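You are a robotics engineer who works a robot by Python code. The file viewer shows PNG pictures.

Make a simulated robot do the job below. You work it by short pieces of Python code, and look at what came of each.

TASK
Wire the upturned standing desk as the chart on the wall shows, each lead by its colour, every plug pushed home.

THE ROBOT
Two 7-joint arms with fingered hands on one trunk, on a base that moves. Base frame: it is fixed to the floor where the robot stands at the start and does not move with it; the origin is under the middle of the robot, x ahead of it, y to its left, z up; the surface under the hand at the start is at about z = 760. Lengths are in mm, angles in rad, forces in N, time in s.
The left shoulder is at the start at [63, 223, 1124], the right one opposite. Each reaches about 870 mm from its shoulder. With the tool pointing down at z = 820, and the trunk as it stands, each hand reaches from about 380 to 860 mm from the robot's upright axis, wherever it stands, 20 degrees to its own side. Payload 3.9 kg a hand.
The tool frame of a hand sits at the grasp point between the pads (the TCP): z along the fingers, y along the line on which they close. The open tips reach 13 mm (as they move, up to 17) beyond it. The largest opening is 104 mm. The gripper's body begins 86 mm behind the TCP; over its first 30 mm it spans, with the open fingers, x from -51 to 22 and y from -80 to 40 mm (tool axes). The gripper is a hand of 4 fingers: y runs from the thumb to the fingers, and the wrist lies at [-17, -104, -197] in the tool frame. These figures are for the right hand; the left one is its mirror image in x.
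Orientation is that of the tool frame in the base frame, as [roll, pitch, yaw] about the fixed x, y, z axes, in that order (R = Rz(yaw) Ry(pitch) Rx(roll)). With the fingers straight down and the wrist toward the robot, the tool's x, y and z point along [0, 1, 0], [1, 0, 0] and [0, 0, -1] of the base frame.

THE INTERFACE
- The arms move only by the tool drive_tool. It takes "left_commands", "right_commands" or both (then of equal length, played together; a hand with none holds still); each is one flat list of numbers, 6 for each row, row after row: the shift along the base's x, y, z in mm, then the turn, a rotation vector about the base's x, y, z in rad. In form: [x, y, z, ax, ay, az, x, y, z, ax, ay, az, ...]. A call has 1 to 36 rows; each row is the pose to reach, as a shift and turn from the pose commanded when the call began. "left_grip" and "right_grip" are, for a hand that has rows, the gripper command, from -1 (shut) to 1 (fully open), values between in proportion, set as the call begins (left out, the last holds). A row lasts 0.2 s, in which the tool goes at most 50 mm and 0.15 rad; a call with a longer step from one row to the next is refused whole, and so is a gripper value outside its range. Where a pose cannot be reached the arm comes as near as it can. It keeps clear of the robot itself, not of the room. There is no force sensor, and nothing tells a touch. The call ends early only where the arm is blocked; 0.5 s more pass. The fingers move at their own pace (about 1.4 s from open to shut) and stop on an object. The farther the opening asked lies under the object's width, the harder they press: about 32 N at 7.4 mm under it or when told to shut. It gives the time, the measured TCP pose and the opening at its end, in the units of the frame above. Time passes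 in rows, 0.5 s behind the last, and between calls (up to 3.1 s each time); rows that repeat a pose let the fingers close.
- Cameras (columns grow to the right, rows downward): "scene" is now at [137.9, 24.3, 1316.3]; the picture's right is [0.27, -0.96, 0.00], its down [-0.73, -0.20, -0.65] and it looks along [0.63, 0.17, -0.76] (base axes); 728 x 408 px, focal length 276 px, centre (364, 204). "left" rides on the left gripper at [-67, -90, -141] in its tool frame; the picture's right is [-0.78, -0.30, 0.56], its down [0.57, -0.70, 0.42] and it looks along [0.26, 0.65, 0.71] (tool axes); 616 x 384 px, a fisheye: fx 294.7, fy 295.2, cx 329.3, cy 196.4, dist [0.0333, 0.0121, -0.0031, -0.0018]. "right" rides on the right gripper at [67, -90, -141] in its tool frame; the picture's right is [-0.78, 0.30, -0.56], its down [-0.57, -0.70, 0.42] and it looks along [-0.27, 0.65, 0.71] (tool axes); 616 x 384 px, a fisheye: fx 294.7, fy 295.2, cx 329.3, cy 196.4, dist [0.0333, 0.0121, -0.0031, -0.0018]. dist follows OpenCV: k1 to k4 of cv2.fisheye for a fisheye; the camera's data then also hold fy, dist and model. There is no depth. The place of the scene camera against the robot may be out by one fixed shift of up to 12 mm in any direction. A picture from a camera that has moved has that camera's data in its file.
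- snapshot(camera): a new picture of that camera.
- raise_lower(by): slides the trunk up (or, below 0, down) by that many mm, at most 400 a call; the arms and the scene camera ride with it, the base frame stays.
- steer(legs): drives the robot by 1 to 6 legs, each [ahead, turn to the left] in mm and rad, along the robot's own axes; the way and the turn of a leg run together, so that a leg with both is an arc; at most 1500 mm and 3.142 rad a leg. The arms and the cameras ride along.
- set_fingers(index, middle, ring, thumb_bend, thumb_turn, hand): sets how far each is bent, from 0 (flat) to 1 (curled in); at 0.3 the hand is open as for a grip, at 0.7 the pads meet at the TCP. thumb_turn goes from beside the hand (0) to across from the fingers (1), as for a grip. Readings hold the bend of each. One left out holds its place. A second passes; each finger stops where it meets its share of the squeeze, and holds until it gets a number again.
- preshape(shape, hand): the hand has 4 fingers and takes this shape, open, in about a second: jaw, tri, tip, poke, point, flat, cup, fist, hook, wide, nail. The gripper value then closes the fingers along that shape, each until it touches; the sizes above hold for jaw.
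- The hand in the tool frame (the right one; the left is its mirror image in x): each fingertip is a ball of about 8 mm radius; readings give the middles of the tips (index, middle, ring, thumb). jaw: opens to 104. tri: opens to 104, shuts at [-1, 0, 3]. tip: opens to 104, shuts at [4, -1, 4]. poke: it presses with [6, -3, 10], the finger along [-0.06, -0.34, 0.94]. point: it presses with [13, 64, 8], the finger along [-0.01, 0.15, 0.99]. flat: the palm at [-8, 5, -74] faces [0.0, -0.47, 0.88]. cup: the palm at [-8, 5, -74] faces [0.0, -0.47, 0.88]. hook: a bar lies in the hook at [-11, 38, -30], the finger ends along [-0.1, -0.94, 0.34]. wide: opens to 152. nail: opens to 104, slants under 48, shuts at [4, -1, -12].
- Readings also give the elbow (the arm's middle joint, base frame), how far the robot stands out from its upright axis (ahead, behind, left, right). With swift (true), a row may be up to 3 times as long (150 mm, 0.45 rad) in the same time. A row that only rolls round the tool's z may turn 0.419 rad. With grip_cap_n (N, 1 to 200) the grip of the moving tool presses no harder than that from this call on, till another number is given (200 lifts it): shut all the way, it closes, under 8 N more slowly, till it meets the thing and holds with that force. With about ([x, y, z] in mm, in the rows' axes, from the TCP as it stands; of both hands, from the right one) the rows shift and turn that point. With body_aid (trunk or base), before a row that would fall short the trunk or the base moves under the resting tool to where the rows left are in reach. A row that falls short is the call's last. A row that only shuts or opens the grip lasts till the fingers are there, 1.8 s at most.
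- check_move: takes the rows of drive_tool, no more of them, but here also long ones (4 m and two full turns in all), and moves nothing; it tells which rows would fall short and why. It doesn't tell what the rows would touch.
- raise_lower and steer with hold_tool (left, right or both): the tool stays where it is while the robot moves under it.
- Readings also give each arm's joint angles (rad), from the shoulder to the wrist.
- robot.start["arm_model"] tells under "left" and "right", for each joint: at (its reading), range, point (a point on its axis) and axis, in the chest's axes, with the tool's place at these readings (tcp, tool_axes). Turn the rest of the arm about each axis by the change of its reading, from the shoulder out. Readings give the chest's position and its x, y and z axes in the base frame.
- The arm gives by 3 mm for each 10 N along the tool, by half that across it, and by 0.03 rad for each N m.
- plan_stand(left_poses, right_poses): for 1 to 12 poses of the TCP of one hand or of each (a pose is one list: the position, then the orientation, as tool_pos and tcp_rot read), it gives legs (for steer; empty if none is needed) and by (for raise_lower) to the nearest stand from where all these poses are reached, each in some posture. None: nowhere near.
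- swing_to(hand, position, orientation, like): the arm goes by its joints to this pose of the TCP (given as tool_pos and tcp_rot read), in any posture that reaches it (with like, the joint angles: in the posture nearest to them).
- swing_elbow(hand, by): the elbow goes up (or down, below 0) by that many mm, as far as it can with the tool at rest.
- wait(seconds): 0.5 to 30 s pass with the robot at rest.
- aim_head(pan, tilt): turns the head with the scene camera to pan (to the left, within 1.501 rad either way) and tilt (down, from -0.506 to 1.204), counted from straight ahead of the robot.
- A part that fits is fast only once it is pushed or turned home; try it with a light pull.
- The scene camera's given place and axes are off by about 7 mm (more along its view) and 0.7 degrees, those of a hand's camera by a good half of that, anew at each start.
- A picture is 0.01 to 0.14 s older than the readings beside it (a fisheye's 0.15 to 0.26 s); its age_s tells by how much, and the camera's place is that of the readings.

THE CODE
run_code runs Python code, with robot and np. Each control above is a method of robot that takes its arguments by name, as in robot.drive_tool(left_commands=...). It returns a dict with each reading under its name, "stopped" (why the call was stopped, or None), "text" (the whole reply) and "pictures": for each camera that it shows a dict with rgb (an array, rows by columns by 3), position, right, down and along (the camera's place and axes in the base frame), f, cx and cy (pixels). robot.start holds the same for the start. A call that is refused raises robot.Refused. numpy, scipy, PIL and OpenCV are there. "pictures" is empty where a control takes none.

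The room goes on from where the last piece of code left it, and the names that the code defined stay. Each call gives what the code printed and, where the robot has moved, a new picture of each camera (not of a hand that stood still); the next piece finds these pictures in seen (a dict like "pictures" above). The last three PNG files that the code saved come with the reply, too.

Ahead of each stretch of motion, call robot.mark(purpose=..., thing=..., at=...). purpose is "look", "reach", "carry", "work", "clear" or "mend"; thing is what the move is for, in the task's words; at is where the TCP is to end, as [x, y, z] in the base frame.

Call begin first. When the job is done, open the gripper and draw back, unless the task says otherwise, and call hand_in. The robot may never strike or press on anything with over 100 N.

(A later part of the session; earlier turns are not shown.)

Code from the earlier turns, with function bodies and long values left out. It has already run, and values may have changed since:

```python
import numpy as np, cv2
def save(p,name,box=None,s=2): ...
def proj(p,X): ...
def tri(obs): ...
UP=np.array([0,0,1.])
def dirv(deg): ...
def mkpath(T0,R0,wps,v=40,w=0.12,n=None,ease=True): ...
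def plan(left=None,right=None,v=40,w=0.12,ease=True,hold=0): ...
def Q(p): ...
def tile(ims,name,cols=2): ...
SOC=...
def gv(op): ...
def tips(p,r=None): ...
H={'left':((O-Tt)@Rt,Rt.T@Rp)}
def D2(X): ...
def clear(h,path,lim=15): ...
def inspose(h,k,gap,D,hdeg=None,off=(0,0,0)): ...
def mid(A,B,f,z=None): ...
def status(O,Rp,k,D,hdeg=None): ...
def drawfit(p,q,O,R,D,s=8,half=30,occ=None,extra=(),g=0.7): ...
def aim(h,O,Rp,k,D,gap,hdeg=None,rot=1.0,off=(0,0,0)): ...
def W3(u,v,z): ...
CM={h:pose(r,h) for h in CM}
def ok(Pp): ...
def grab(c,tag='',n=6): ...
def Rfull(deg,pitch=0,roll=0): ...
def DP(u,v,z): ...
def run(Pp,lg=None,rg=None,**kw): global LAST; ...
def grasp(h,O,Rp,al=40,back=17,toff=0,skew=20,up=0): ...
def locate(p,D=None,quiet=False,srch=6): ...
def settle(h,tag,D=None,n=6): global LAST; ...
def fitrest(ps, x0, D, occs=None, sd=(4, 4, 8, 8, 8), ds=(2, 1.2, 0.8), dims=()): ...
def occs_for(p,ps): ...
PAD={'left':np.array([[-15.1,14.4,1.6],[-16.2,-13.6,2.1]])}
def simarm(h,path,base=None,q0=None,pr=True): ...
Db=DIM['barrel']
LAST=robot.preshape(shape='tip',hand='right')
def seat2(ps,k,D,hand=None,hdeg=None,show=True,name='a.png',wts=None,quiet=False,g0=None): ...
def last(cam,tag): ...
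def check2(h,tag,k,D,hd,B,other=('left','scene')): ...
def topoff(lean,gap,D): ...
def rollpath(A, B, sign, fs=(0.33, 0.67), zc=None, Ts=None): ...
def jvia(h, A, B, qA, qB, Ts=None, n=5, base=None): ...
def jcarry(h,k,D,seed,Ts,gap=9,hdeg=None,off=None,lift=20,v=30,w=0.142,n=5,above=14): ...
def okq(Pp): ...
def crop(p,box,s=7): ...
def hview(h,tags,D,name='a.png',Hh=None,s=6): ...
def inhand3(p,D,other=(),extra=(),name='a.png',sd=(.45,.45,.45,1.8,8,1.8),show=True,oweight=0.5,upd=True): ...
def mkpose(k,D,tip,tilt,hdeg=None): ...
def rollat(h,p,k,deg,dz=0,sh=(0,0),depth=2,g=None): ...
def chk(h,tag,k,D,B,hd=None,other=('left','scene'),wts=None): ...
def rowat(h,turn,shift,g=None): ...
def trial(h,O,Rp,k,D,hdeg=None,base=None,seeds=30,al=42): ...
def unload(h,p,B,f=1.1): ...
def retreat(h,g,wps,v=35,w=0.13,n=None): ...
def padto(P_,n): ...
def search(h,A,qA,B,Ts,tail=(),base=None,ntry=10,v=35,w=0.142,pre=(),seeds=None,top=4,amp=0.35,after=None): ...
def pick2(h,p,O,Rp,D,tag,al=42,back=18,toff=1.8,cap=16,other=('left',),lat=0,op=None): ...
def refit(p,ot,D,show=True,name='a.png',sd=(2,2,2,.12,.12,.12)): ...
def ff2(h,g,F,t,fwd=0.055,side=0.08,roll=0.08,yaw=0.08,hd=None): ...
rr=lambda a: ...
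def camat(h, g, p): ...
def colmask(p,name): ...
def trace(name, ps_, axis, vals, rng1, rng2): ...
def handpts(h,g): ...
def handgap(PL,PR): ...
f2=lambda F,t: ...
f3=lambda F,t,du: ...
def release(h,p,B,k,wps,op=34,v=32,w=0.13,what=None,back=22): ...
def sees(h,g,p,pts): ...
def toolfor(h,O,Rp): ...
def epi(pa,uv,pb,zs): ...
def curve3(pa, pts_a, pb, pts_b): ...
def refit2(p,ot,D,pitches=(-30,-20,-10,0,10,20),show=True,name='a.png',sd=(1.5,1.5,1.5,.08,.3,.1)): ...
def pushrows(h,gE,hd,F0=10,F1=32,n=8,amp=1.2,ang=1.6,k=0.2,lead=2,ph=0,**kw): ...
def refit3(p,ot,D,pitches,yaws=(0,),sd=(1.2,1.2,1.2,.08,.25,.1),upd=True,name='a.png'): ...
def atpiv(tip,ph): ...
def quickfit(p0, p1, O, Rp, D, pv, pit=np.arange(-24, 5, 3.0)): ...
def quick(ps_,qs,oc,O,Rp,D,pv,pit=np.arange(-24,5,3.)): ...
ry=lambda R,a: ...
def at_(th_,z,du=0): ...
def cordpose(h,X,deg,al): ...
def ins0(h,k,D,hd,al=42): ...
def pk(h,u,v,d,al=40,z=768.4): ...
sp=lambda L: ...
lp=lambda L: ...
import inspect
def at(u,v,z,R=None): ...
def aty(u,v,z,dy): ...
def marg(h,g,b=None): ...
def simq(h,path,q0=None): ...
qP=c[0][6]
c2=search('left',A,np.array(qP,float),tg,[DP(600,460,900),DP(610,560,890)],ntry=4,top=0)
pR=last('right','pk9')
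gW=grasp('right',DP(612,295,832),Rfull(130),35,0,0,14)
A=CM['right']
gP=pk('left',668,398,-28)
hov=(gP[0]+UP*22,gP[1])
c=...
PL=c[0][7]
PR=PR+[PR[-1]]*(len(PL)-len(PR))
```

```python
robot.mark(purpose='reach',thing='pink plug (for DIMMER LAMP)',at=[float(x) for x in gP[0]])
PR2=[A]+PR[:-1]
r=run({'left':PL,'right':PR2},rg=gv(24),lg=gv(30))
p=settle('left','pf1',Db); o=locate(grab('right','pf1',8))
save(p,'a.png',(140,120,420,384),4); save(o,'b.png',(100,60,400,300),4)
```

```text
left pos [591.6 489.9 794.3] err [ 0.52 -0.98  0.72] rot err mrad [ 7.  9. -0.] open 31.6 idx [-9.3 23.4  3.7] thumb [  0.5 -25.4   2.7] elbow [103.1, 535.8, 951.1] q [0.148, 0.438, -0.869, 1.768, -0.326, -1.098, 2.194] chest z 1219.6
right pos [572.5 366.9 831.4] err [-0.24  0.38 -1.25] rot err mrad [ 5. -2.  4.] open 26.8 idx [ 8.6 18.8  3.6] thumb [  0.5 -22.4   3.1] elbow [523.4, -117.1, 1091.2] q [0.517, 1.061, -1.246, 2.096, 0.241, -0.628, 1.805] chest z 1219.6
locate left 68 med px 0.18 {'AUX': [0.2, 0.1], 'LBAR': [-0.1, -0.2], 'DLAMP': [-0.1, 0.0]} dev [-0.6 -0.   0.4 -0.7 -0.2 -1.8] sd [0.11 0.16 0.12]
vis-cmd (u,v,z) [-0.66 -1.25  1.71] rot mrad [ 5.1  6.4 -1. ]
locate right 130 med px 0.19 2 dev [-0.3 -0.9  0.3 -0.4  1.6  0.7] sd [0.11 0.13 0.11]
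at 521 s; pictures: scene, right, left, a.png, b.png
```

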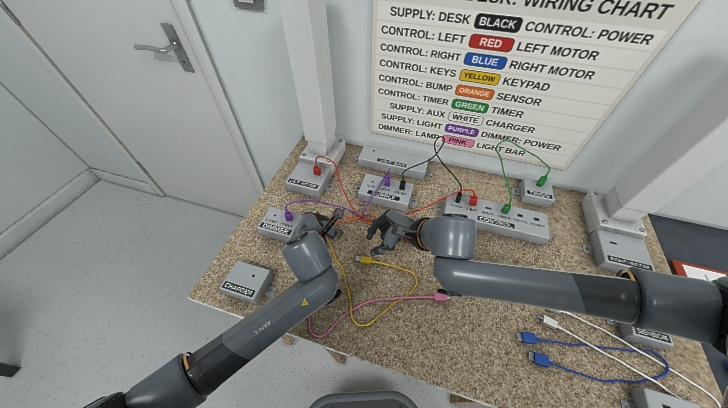

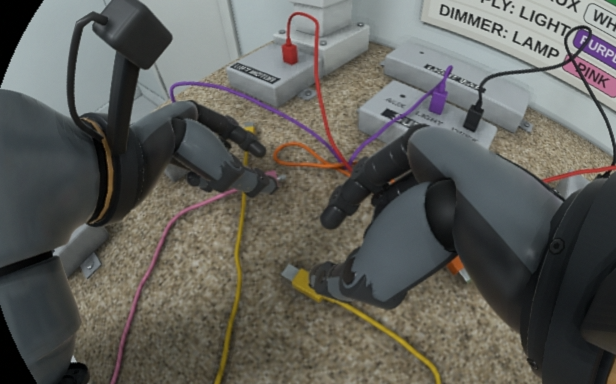

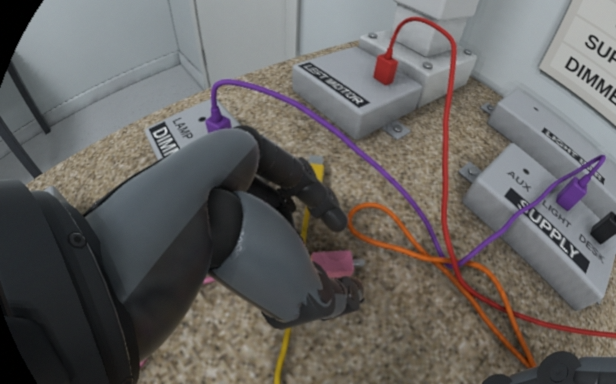

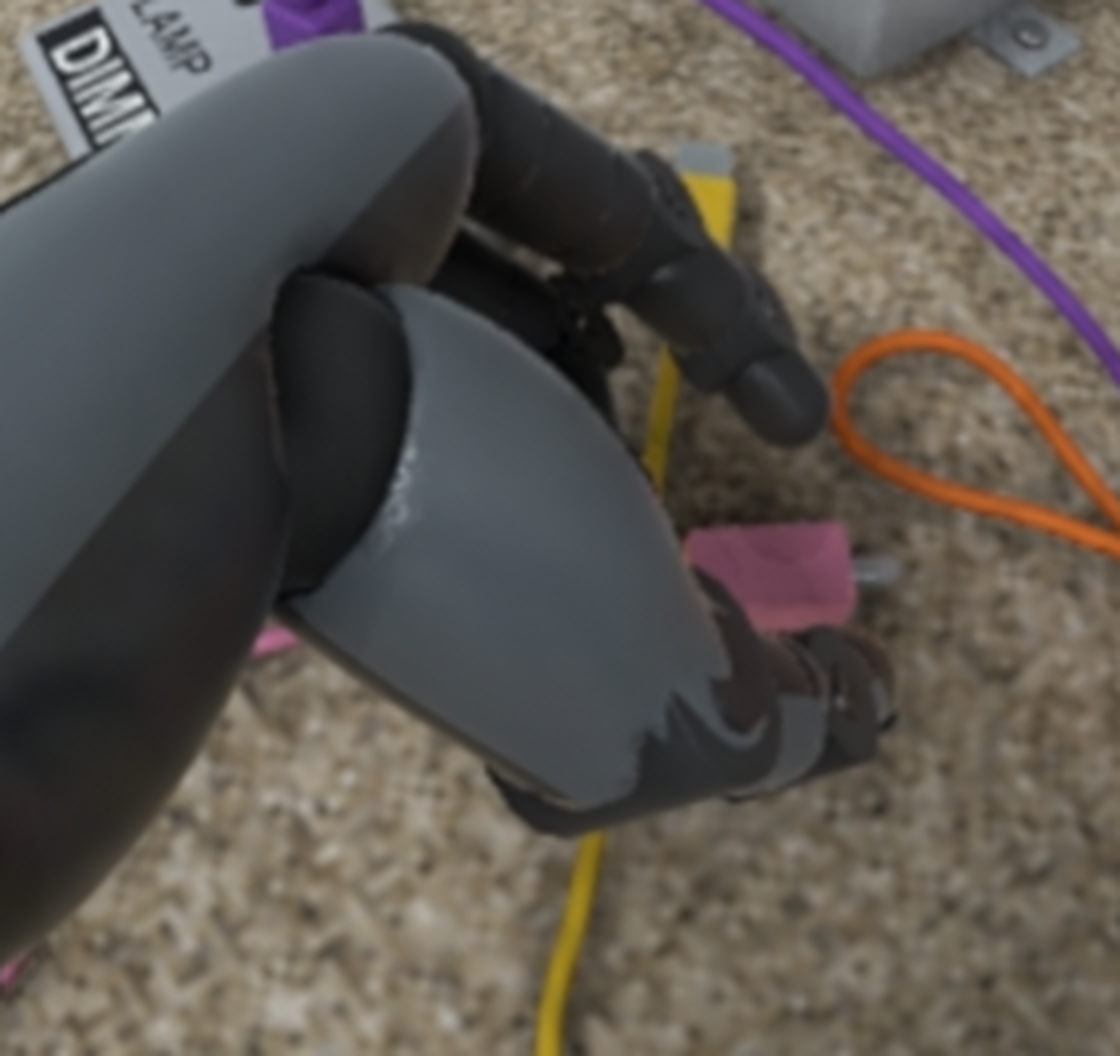

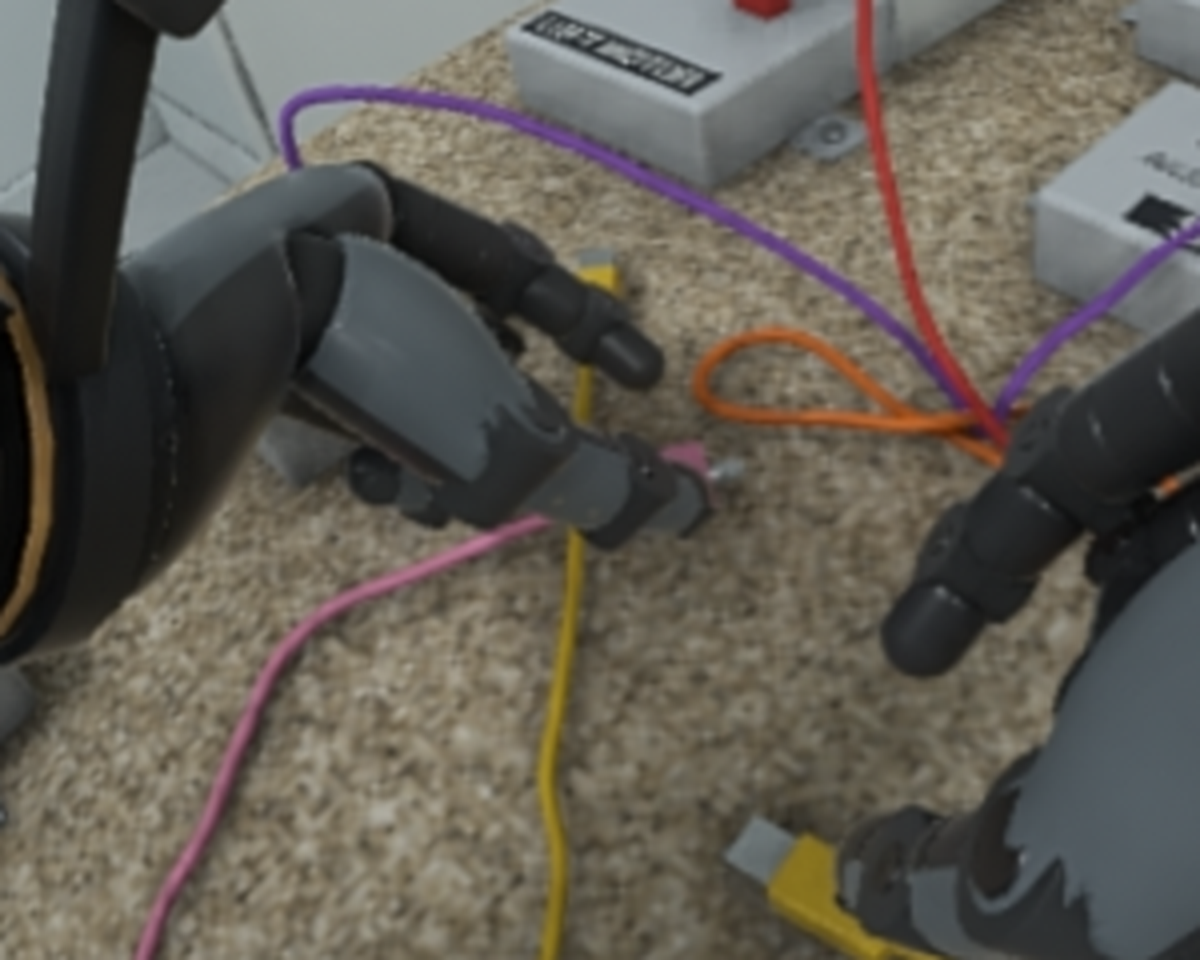

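```python
X,e=tri([(Q(p),np.array([140+897/4,120+570/4])),(Q(o),np.array([100+742/4,60+466/4]))]); print('pin tip',D2(X),e)
oc=occs_for(p,[p,o]); res={}
for roll in (0,90):
    O0=X-dirv(-28)*9.7
    res[roll]=fitrest([p],[O0[0],O0[1],-28,0,roll],Db,oc[:1])
ims=[drawfit(p,Q(p),*res[k],Db,8,36,oc[0],()) for k in res]+[drawfit(o,Q(o),*res[k],Db,8,36,oc[1],()) for k in res]
tile(ims,'a.png')
```

```text
pin tip [671.87 399.49 768.36] [array([-0.1,  0. ]), array([ 0., -0.])]
O [606.95 486.81 768.46] desk [664.1  405.4  768.46] dir -25.7 pitch(nose down) 3.3 roll -2.0
score 45.3 {}
O [606.21 486.29 770.59] desk [663.3  404.97 770.59] dir -26.1 pitch(nose down) 2.5 roll 76.5
score 43.3 {}
at 521 s; pictures: a.png
```

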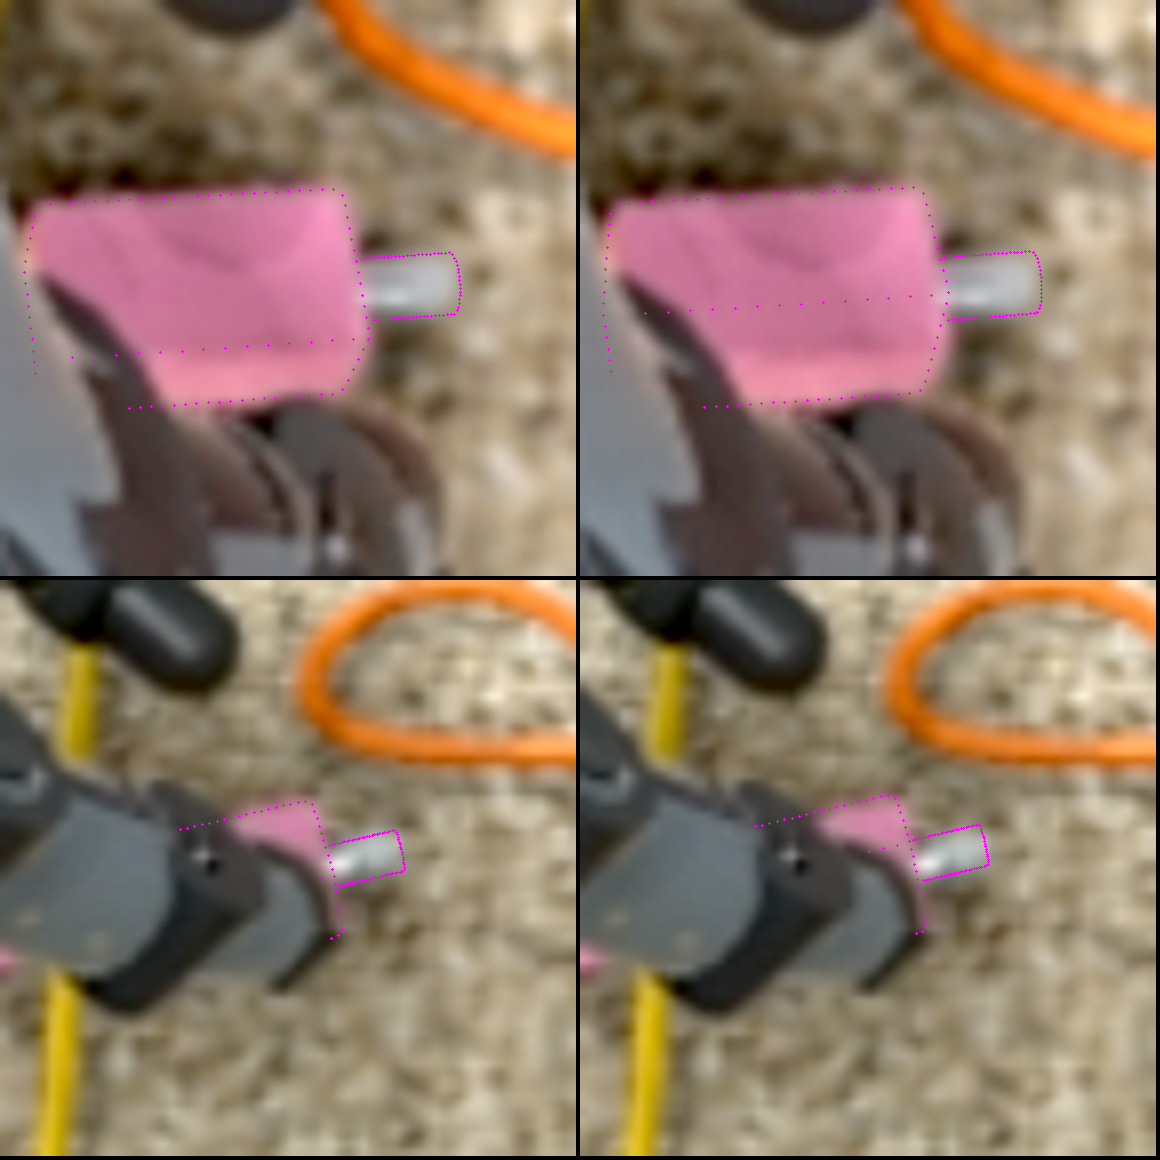

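```python
O,Rp=res[0]; Rp=Rfull(-25.7,2,0)
p,O2,R2=pick2('left',p,O,Rp,Db,'pf2',40,back=18,toff=2.6,other=('right',))
print(PAD['left'])
```

```text
shift [ -3.68   7.81 -23.23] turn [0.67 1.38 2.35]
left pos [586.7 498.  770.8] err [ 0.27 -0.16  0.45] rot err mrad [ 1.  2. -3.] open 31.6 idx [-9.3 23.4  3.7] thumb [  0.5 -25.4   2.7] elbow [102.3, 531.9, 949.0] q [0.134, 0.417, -0.867, 1.702, -0.363, -1.084, 2.231] chest z 1219.6
left pos [586.8 498.  770.7] err [ 0.37 -0.16  0.35] rot err mrad [ 1.  2. -3.] open 11.6 idx [-8.2  9.8  3.9] thumb [ -0.7 -17.4   2.8] elbow [102.3, 531.9, 949.0] q [0.134, 0.417, -0.867, 1.702, -0.363, -1.084, 2.231] chest z 1219.6
left pos [586.4 498.3 770.8] err [-0.03  0.14  0.45] rot err mrad [ 1.  2. -3.] open 9.4 idx [-7.7  9.1  4.3] thumb [  1.  -14.9   2. ] elbow [102.3, 531.9, 949.0] q [0.134, 0.417, -0.867, 1.702, -0.361, -1.082, 2.231] chest z 1219.7
locate left 77 med px 0.19 {'AUX': [0.3, 0.2], 'LBAR': [0.0, -0.1]} dev [0.4 0.1 0.2 0.  0.8 0.8] sd [0.1  0.13 0.11]
vis-cmd (u,v,z) [-0.58 -0.83  2.96] rot mrad [-1.   1.2 -2.6]
O [604.73 484.21 768.55] desk [661.57 403.1  768.55] dir -30.4 pitch(nose down) 3.3 roll 3.3
PAD [[-17.35  13.26   3.14]
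 [-18.27 -12.33   4.17]]
[[-17.35  13.26   3.14]
 [-18.27 -12.33   4.17]]
at 525 s; pictures: scene, left, a.png
```

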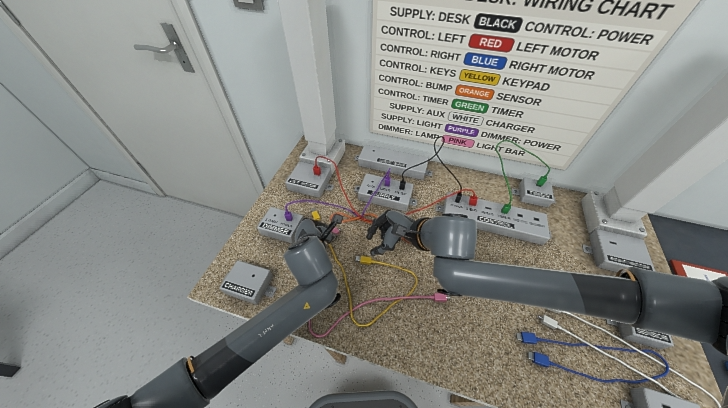

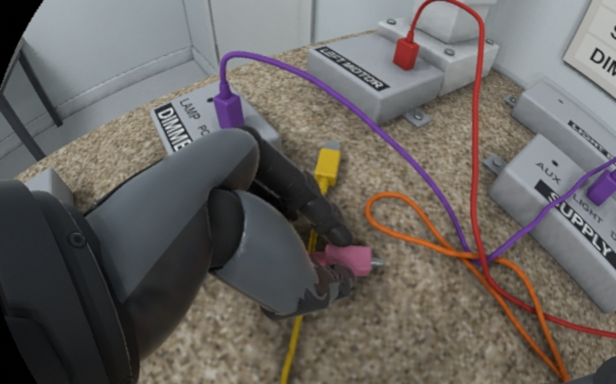

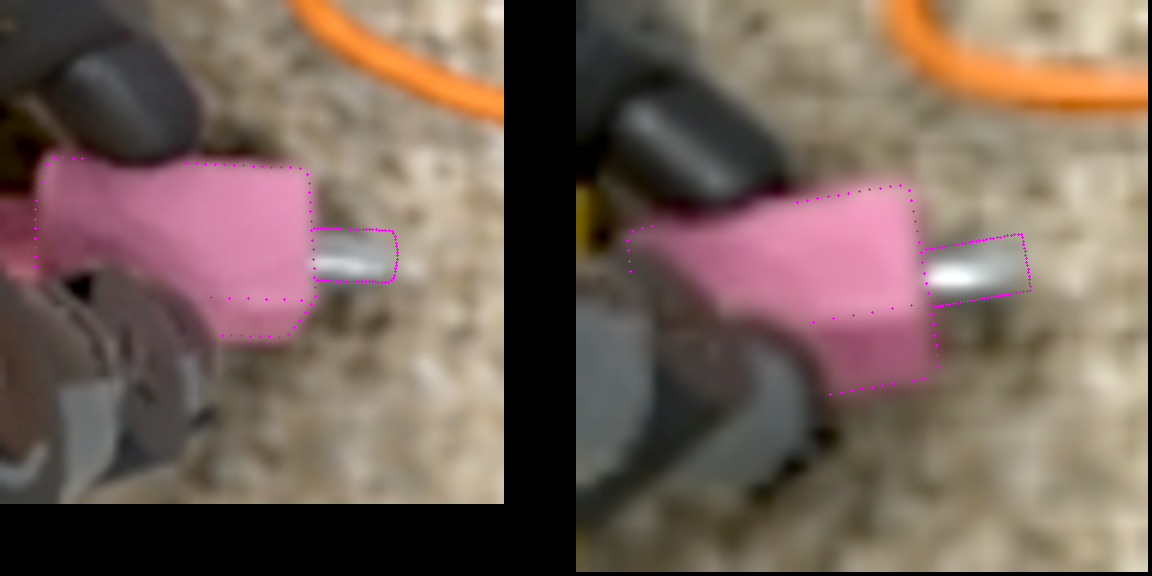

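```python
hd=-22
tg=inspose('left','DLAMP',34,Db,hd); A=(CM['left'][0]+UP*32,CM['left'][1])
c2=search('left',A,np.array(LAST['left_joint angles']),tg,[DP(605,450,880),DP(600,550,885)],ntry=5,top=4)
PL=mkpath(*CM['left'],[A],16,.1,ease=False)+c2[0][7]
print(len(PL),handgap(PL,[CM['right']]*len(PL))); clear('left',PL); simarm('left',PL); print(okq({'left':PL}))
print([(D2(T+R@H['left'][0]).round(0),D2(-(R@H['left'][1])[:,0]).round(1)) for T,R in PL[::3]])
```

```text
score 0.44 (23, np.float64(0.53), 114, 36.8, 2, array([ 0.53,  0.78, -0.58,  0.89, -0.9 ,  1.44,  0.41]))
  score 0.44 (23, np.float64(0.49), 121, 34.3, 3, array([ 0.61,  0.89, -0.87,  0.93, -0.63,  1.35,  0.34]))
  score 0.44 (23, np.float64(0.53), 112, 37.7, 3, array([ 0.52,  0.74, -0.5 ,  0.88, -0.98,  1.47,  0.43]))
  score 0.44 (23, np.float64(0.5), 106, 37.6, 2, array([ 0.5 ,  0.7 , -0.41,  0.87, -1.07,  1.51,  0.44]))
25 61
clear left []
left fail [] margin 0.53 worst (105, 'fore', 'CHG', 0) end q [ 0.54  0.79 -0.62  0.89 -0.87  1.43  0.4 ] elbow [ 157.  652. 1055.]
True
[(array([662., 404., 782.]), array([-0.8,  0.6,  0.1])), (array([652., 407., 811.]), array([-0.7,  0.7,  0.1])), (array([633., 415., 834.]), array([-0.4,  0.9,  0.2])), (array([615., 428., 854.]), array([-0.1,  0.9,  0.4])), (array([603., 452., 864.]), array([0.1, 0.8, 0.6])), (array([600., 489., 862.]), array([0.2, 0.6, 0.8])), (array([599., 529., 862.]), array([0.2, 0.3, 0.9])), (array([617., 559., 852.]), array([0.1, 0.1, 1. ])), (array([638., 574., 842.]), array([0., 0., 1.]))]
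at 525 s; pictures: scene
```

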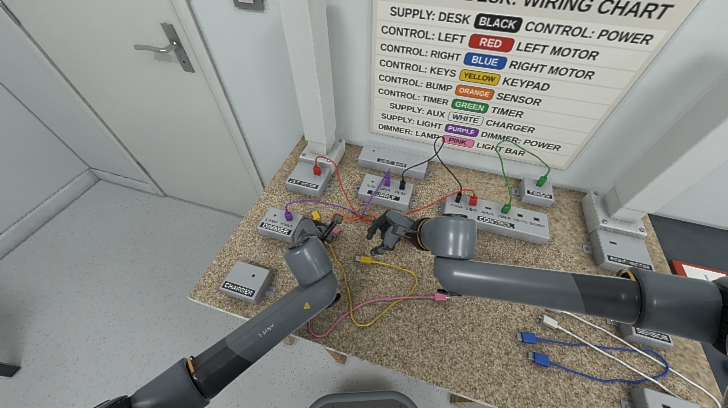

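```python
c2=search('left',A,np.array(LAST['left_joint angles']),tg,[DP(570,430,875),DP(555,520,885),DP(580,585,880)],ntry=5,top=4)
PL=mkpath(*CM['left'],[A],16,.1,ease=False)+c2[0][7]
print(len(PL),handgap(PL,[CM['right']]*len(PL))); clear('left',PL); simarm('left',PL); k_=okq({'left':PL}); print(k_)
print([(D2(T+R@H['left'][0]).round(0).tolist(),D2(-(R@H['left'][1])[:,0]).round(1).tolist()) for T,R in PL[::3]])
if k_ is True:
    robot.mark(purpose='carry',thing='pink plug to DIMMER LAMP',at=[float(x) for x in inspose('left','DLAMP',0,Db,hd)[0]])
    run({'left':PL},lg=-1,grip_cap_n=20)
    p=settle('left','pf3',Db); o=locate(grab('right','pf3',8))
    save(p,'b.png',(180,100,480,384),3); save(o,'c.png',(40,20,300,280),4)
```

```text
score 0.44 (23, np.float64(0.49), 99, 37.8, 3, array([ 0.53,  0.77, -0.57,  0.89, -0.92,  1.45,  0.41]))
  score 0.43 (23, np.float64(0.47), 113, 42.6, 3, array([ 0.5 ,  0.69, -0.38,  0.87, -1.09,  1.52,  0.45]))
  score 0.42 (24, np.float64(0.49), 80, 37.2, 0, array([ 0.53,  0.78, -0.59,  0.89, -0.89,  1.44,  0.41]))
  score 0.42 (24, np.float64(0.41), 128, 40.6, 2, array([ 0.57,  0.85, -0.75,  0.92, -0.74,  1.39,  0.37]))
25 61
clear left []
left fail [] margin 0.49 worst (99, 'fore', 'CHG', 13) end q [ 0.53  0.78 -0.6   0.89 -0.89  1.44  0.41] elbow [ 157.  651. 1053.]
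True
[([662.0, 404.0, 782.0], [-0.8, 0.6, 0.1]), ([643.0, 403.0, 813.0], [-0.7, 0.8, 0.1]), ([606.0, 404.0, 841.0], [-0.3, 0.9, 0.1]), ([579.0, 423.0, 858.0], [-0.0, 1.0, 0.2]), ([560.0, 455.0, 867.0], [0.2, 0.9, 0.4]), ([552.0, 502.0, 867.0], [0.3, 0.7, 0.7]), ([568.0, 550.0, 860.0], [0.2, 0.4, 0.9]), ([604.0, 573.0, 850.0], [0.1, 0.2, 1.0]), ([638.0, 574.0, 842.0], [0.0, 0.0, 1.0])]
left pos [556.6 649.5 865.6] err [ 0.73 -0.18  0.49] rot err mrad [-4. -1. -3.] open 7.5 idx [-7.7  9.1  4.3] thumb [  1.  -14.9   2. ] elbow [158.0, 652.6, 1057.2] q [0.543, 0.794, -0.627, 0.89, -0.857, 1.435, 0.396] chest z 1220.7
locate left 75 med px 0.25 {'DLAMP': [-0.1, 0.0]} dev [ 0.1 -0.8  0.2 -0.1 -1.  -1.2] sd [0.16 0.13 0.18]
vis-cmd (u,v,z) [-0.36 -1.59  2.73] rot mrad [-4.   0.3 -2.7]
locate right 166 med px 0.15 3 dev [-0.1 -0.8  0.2 -0.7  2.   0.5] sd [0.1  0.11 0.09]
at 531 s; pictures: scene, left, b.png, c.png
```

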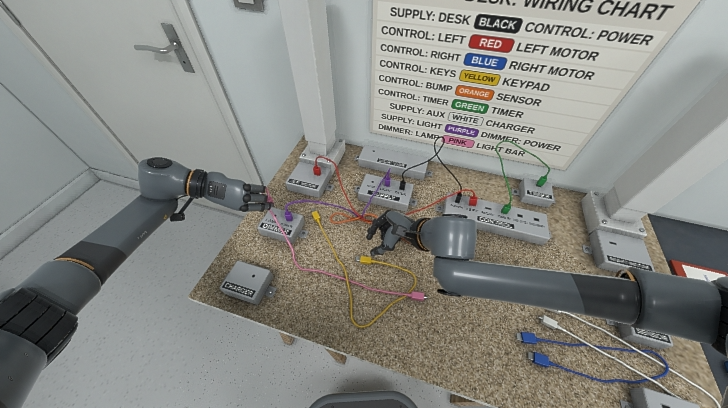

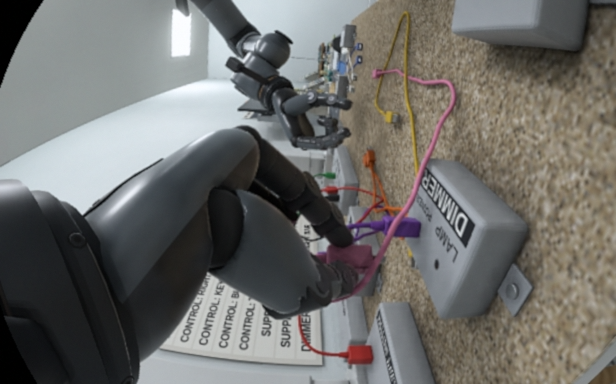

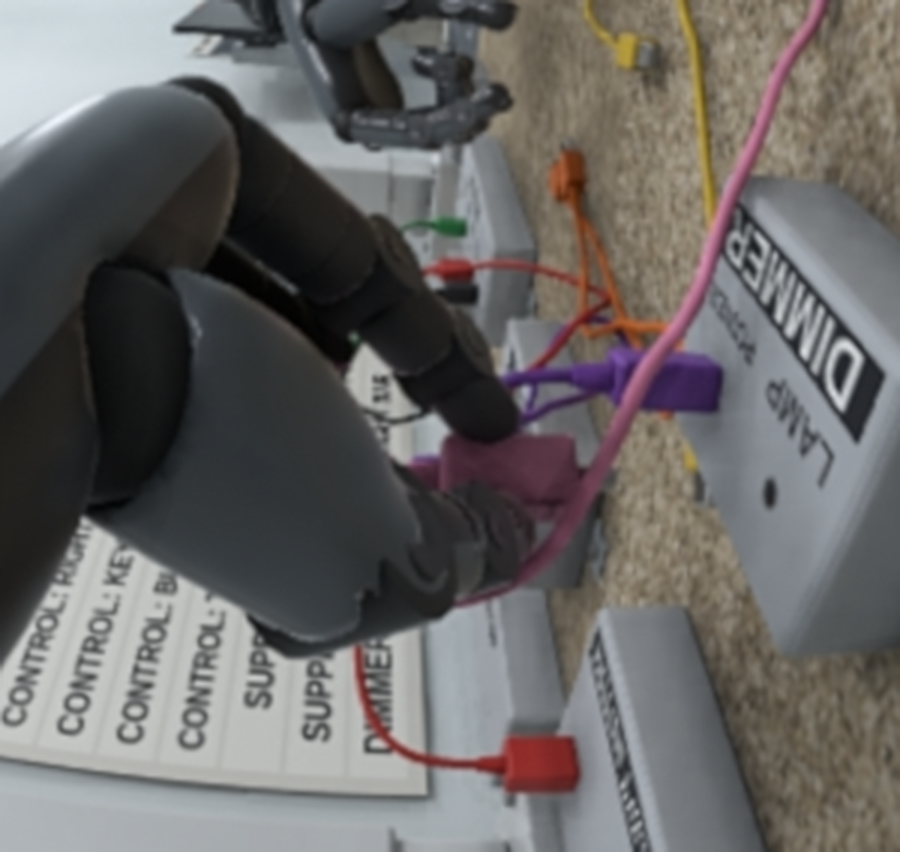

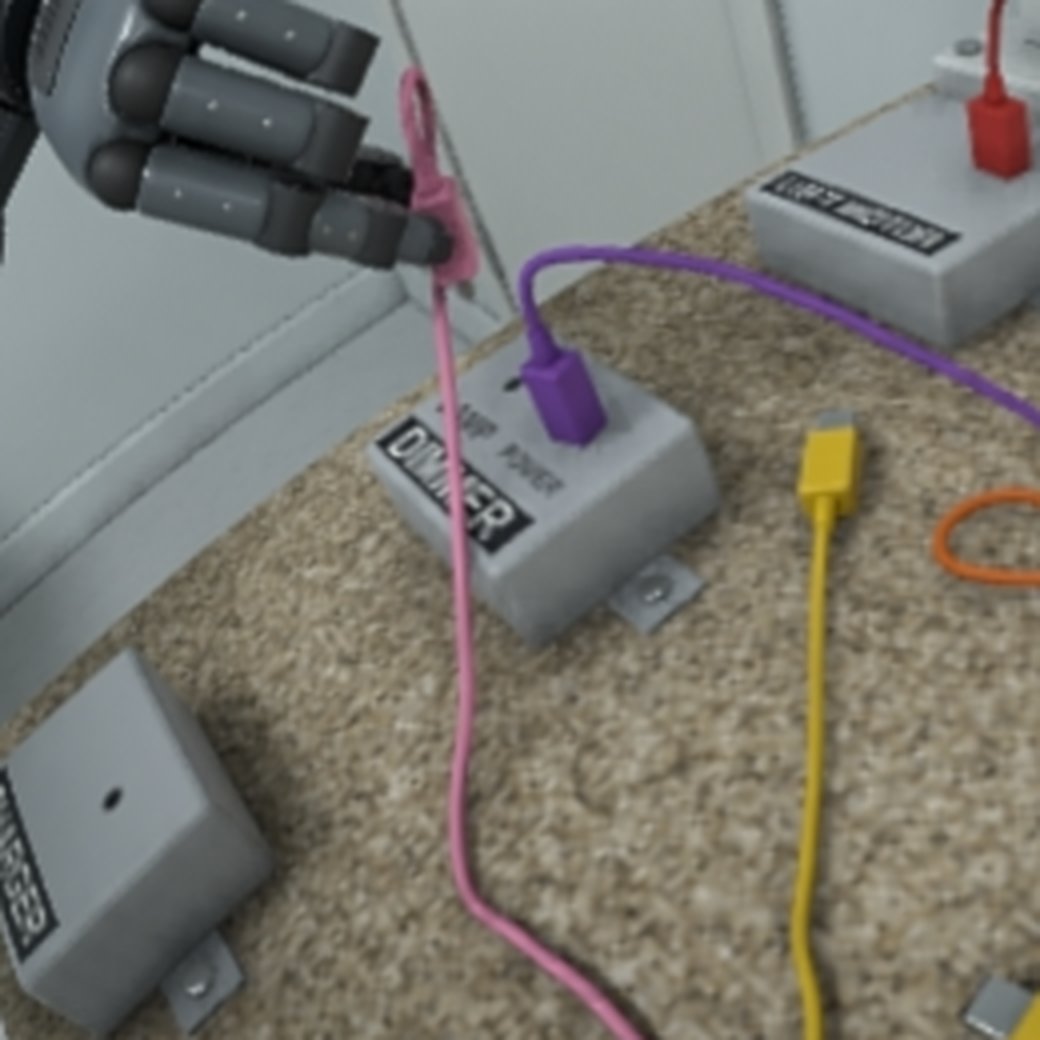

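```python
f3=lambda x,y:(180+x/3,100+y/3); f4=lambda x,y:(40+x/4,20+y/4)
out=curve3(p,[f3(520,580),f3(560,535),f3(600,470),f3(650,365),f3(700,285),f3(745,170)],o,[f4(425,200),f4(438,290),f4(447,380),f4(458,500),f4(462,600),f4(466,700),f4(460,850)])
O,Rp=inhand3(p,Db,[o]); status(O,Rp,'DLAMP',Db,hd)
print([D2(t).round(1) for t in tips(p)])
```

```text
(353.33333333333337, 293.33333333333337) [642.  596.  856.8] t 0.1 0.0
(366.66666666666663, 278.33333333333337) [637.1 588.6 848.8] t 0.5 0.0
(380.0, 256.66666666666663) [630.1 576.8 839.9] t 1.0 0.0
(396.66666666666663, 221.66666666666669) [617.2 556.4 827. ] t 1.8 0.5
(413.33333333333337, 195.0) [605.1 540.4 813.4] t 2.5 0.3
(428.33333333333337, 156.66666666666666) [585.2 513.7 797.1] t 3.6 0.1
starts [(66.6, -3.0), (66.7, -3.4), (66.7, -3.4)] pivot shift [0.47 0.13 0.06] turn [ 0.9  -3.41  0.19]
tip - socket (u,v,z) [-1.98 -1.13 36.09] tilt about (u,v,z) deg [ 1.28  3.08 -1.06]
[array([628.4, 561.9, 862.2]), array([606.6, 597.1, 911.8]), array([615.4, 600.5, 929.8]), array([640.1, 584.7, 863. ])]
at 531 s; pictures: a.png
```

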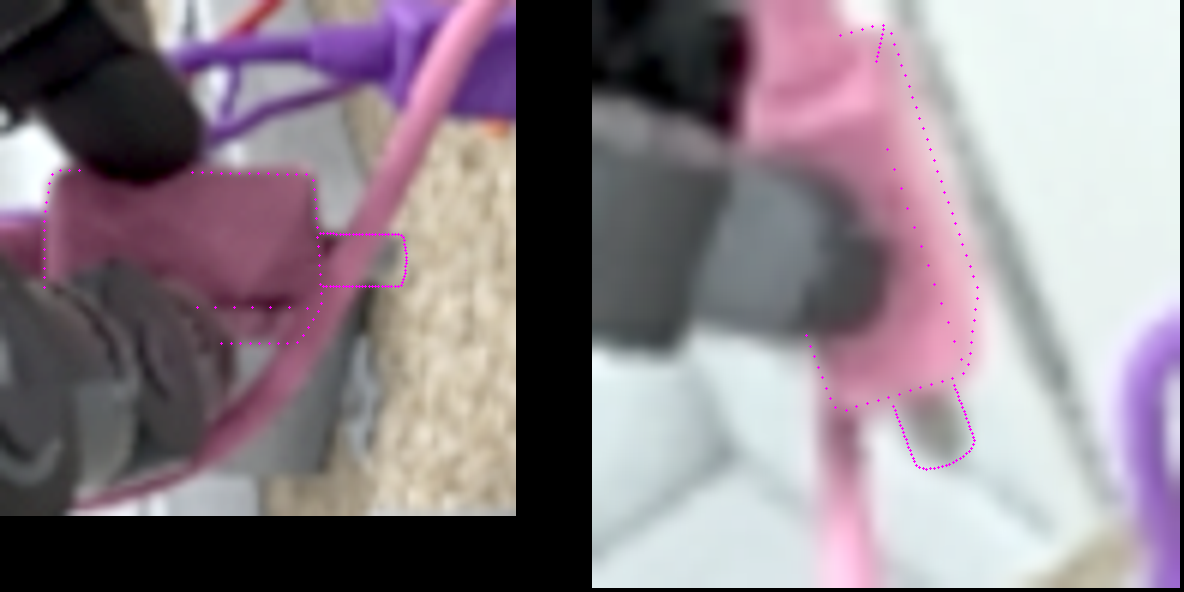

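```python
hd=-15
g1=aim('left',O,Rp,'DLAMP',Db,12,hd,off=W3(-20,0,0)); g2=aim('left',O,Rp,'DLAMP',Db,5,hd,off=W3(-18,0,0)); g3=aim('left',O,Rp,'DLAMP',Db,4.5,hd)
Pp=plan(left=[g1,g2,g3],v=9,w=.05); clear('left',Pp['left']); print(len(Pp['left']),ok(Pp))
run(Pp)
p=settle('left','pf4',Db); o=locate(grab('right','pf4',8))
save(p,'b.png',(280,160,460,340),5); save(o,'c.png',(110,40,230,170),7)
O,Rp=inhand3(p,Db,[o]); status(O,Rp,'DLAMP',Db,hd)
```

```text
clear left [(9.5, ('idxDIP', 'plug DPOW'), 7)]
8 True
left pos [558.1 651.9 834.7] err [2.27 0.89 1.36] rot err mrad [-2. -2. -4.] open 7.1 idx [-7.1  7.9  3.8] thumb [  4.3 -14.2   2.1] elbow [135.0, 640.0, 1037.4] q [0.424, 0.763, -0.571, 0.939, -0.827, 1.283, 0.335] chest z 1220.7
locate left 27 med px 0.42 {'DLAMP': [-0.0, -0.0]} dev [-2.4 -1.   1.  -0.6  0.3  1.9] sd [0.18 0.16 0.17]
vis-cmd (u,v,z) [-1.87 -0.68  3.15] rot mrad [-2.6  0.1 -0.6]
locate right 164 med px 0.16 4 dev [-0.2 -0.9  0.4 -0.6  1.7  0.6] sd [0.1  0.11 0.09]
starts [(59.2, 0.7), (59.2, 0.7), (62.4, 10.2)] pivot shift [-0.02 -0.58 -0.39] turn [-1.14 10.19 -2.66]
tip - socket (u,v,z) [5.49 0.56 7.1 ] tilt about (u,v,z) deg [ -2.4  -13.64   2.22]
at 532 s; pictures: scene, left, b.png, c.png, a.png
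```

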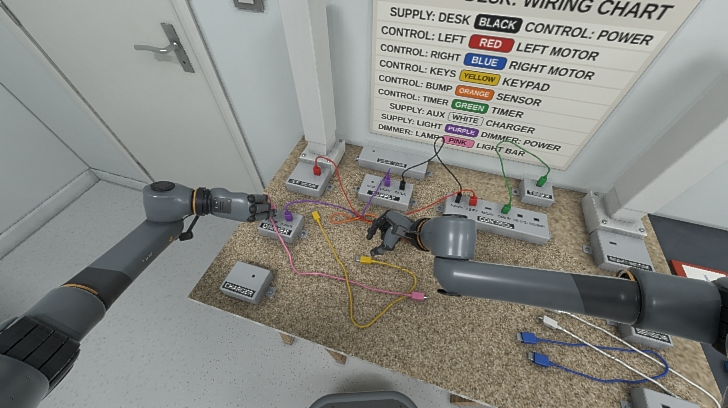

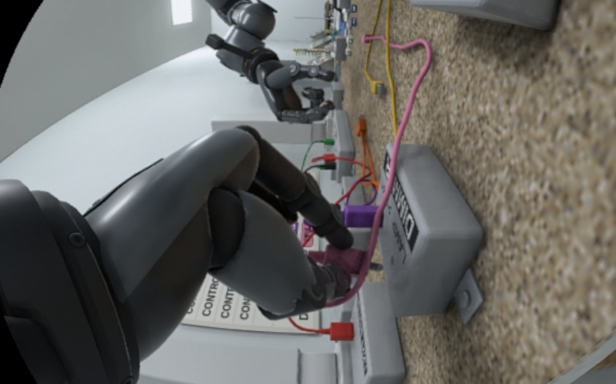

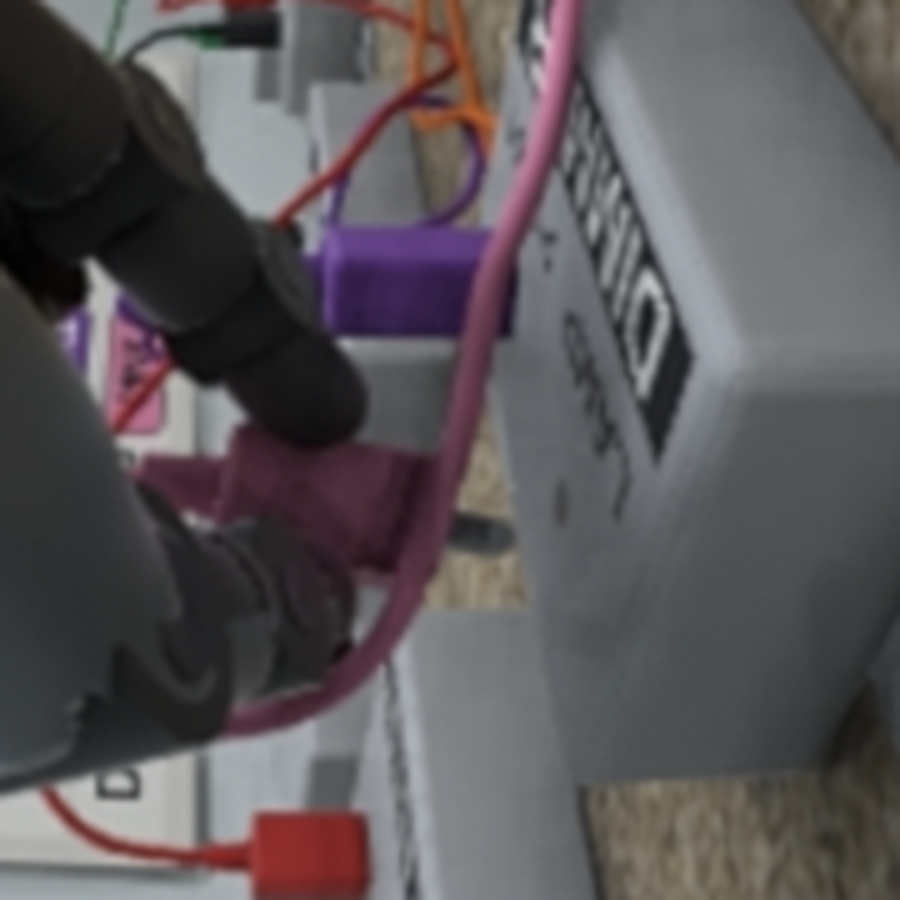

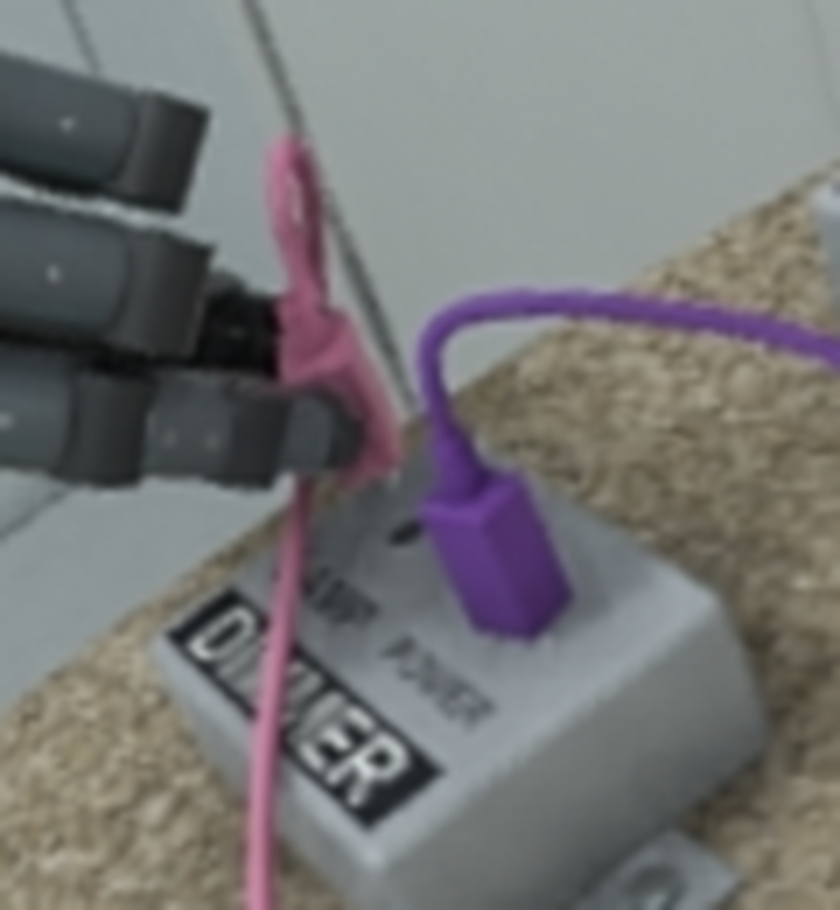

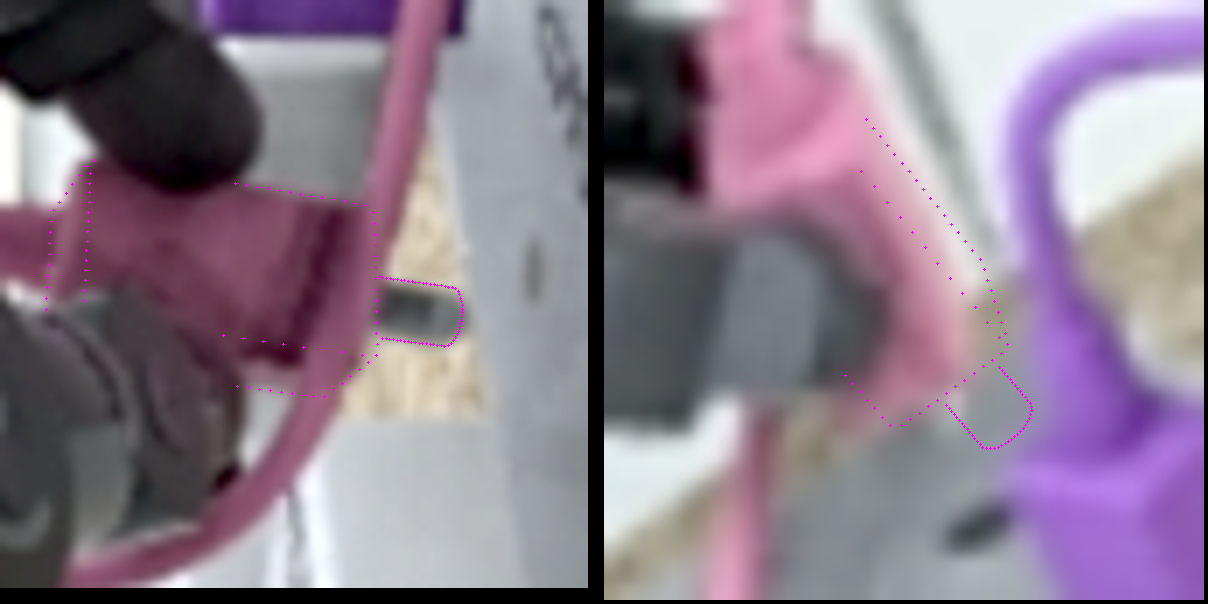

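```python
def enh(p,box,s):
    a=crop(p,box,s).astype(float); lo,hi=np.percentile(a,[1,97]); return (np.clip((a-lo)/(hi-lo),0,1)**.7*255).astype(np.uint8)
p=settle('left','pf4b',Db,12); o=locate(grab('right','pf4b',16))
tile([enh(p,(305,225,400,310),8),enh(o,(138,68,188,128),12)],'a.png')
```

```text
locate left 28 med px 0.42 {'DLAMP': [-0.0, -0.0]} dev [-2.4 -0.9  1.  -0.6  0.3  1.8] sd [0.18 0.16 0.17]
vis-cmd (u,v,z) [-1.87 -0.65  3.17] rot mrad [-2.7  0.2 -0.7]
locate right 164 med px 0.16 4 dev [-0.2 -0.9  0.4 -0.6  1.7  0.6] sd [0.1  0.11 0.09]
at 532 s; pictures: a.png
```

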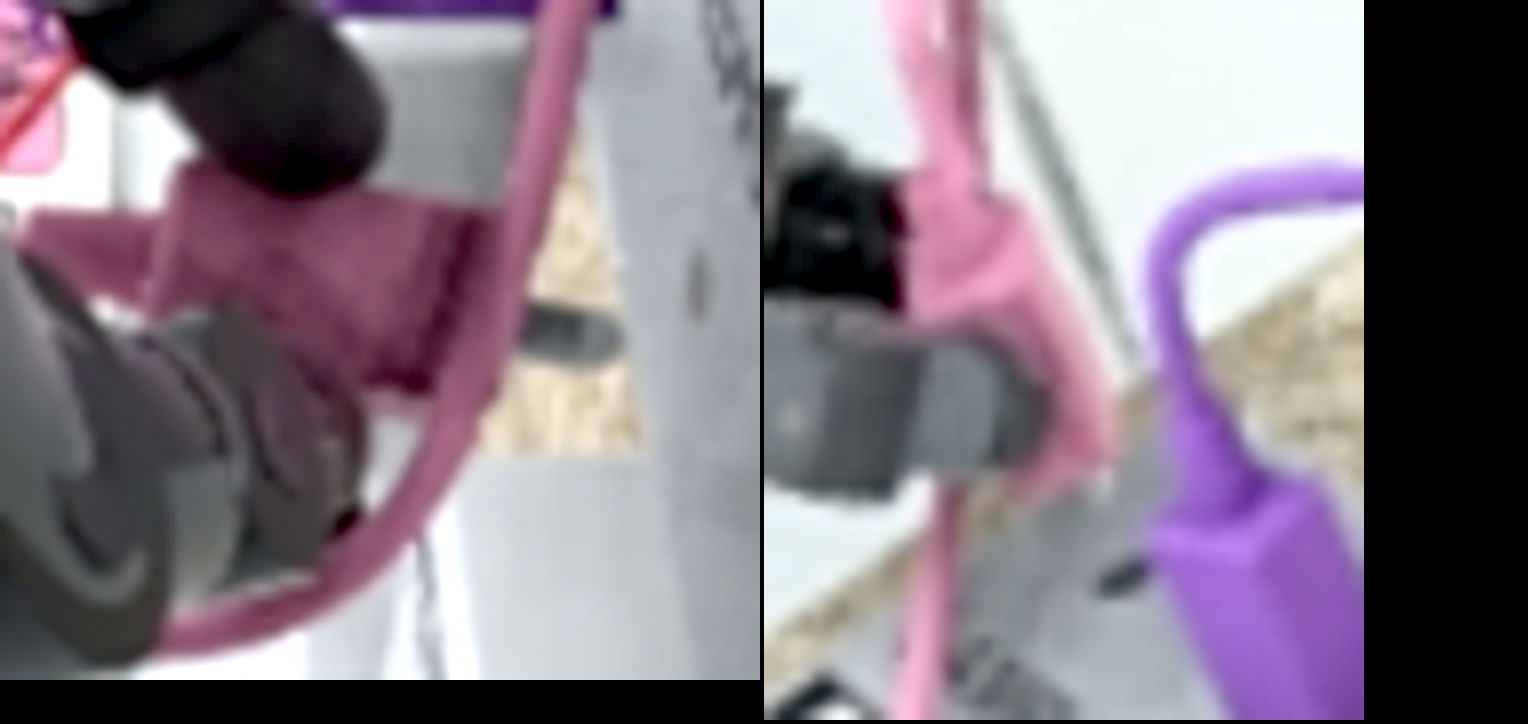

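```python
O,Rp=refit3(p,[o],Db,(-5,0,5),(-10,-5,5,10),sd=(2.5,2.5,2.5,.15,.2,.2))
status(O,Rp,'DLAMP',Db,hd)
```

```text
45.6 [ 6. -0. -8.] [array([-18.7,  12.8,   2.3]), array([-18.2, -12.1,   3.6])]
45.5 [ 8.  2. -7.] [array([-18.6,  12.8,   2.1]), array([-18.4, -12. ,   3.9])]
45.4 [ 5. -1. -8.] [array([-18.7,  12.8,   2.6]), array([-18. , -12.1,   3.4])]
45.3 [ 8.  2. -7.] [array([-18.5,  12.8,   2. ]), array([-18.5, -12. ,   3.9])]
O [560.23 653.78 814.77] desk [639.06 576.96 814.77] dir 51.0 pitch(nose down) 81.1 roll -108.9
tip - socket (u,v,z) [2.09 4.48 6.81] tilt about (u,v,z) deg [ 6.45 -6.17 -5.11]
at 532 s; pictures: a.png
```

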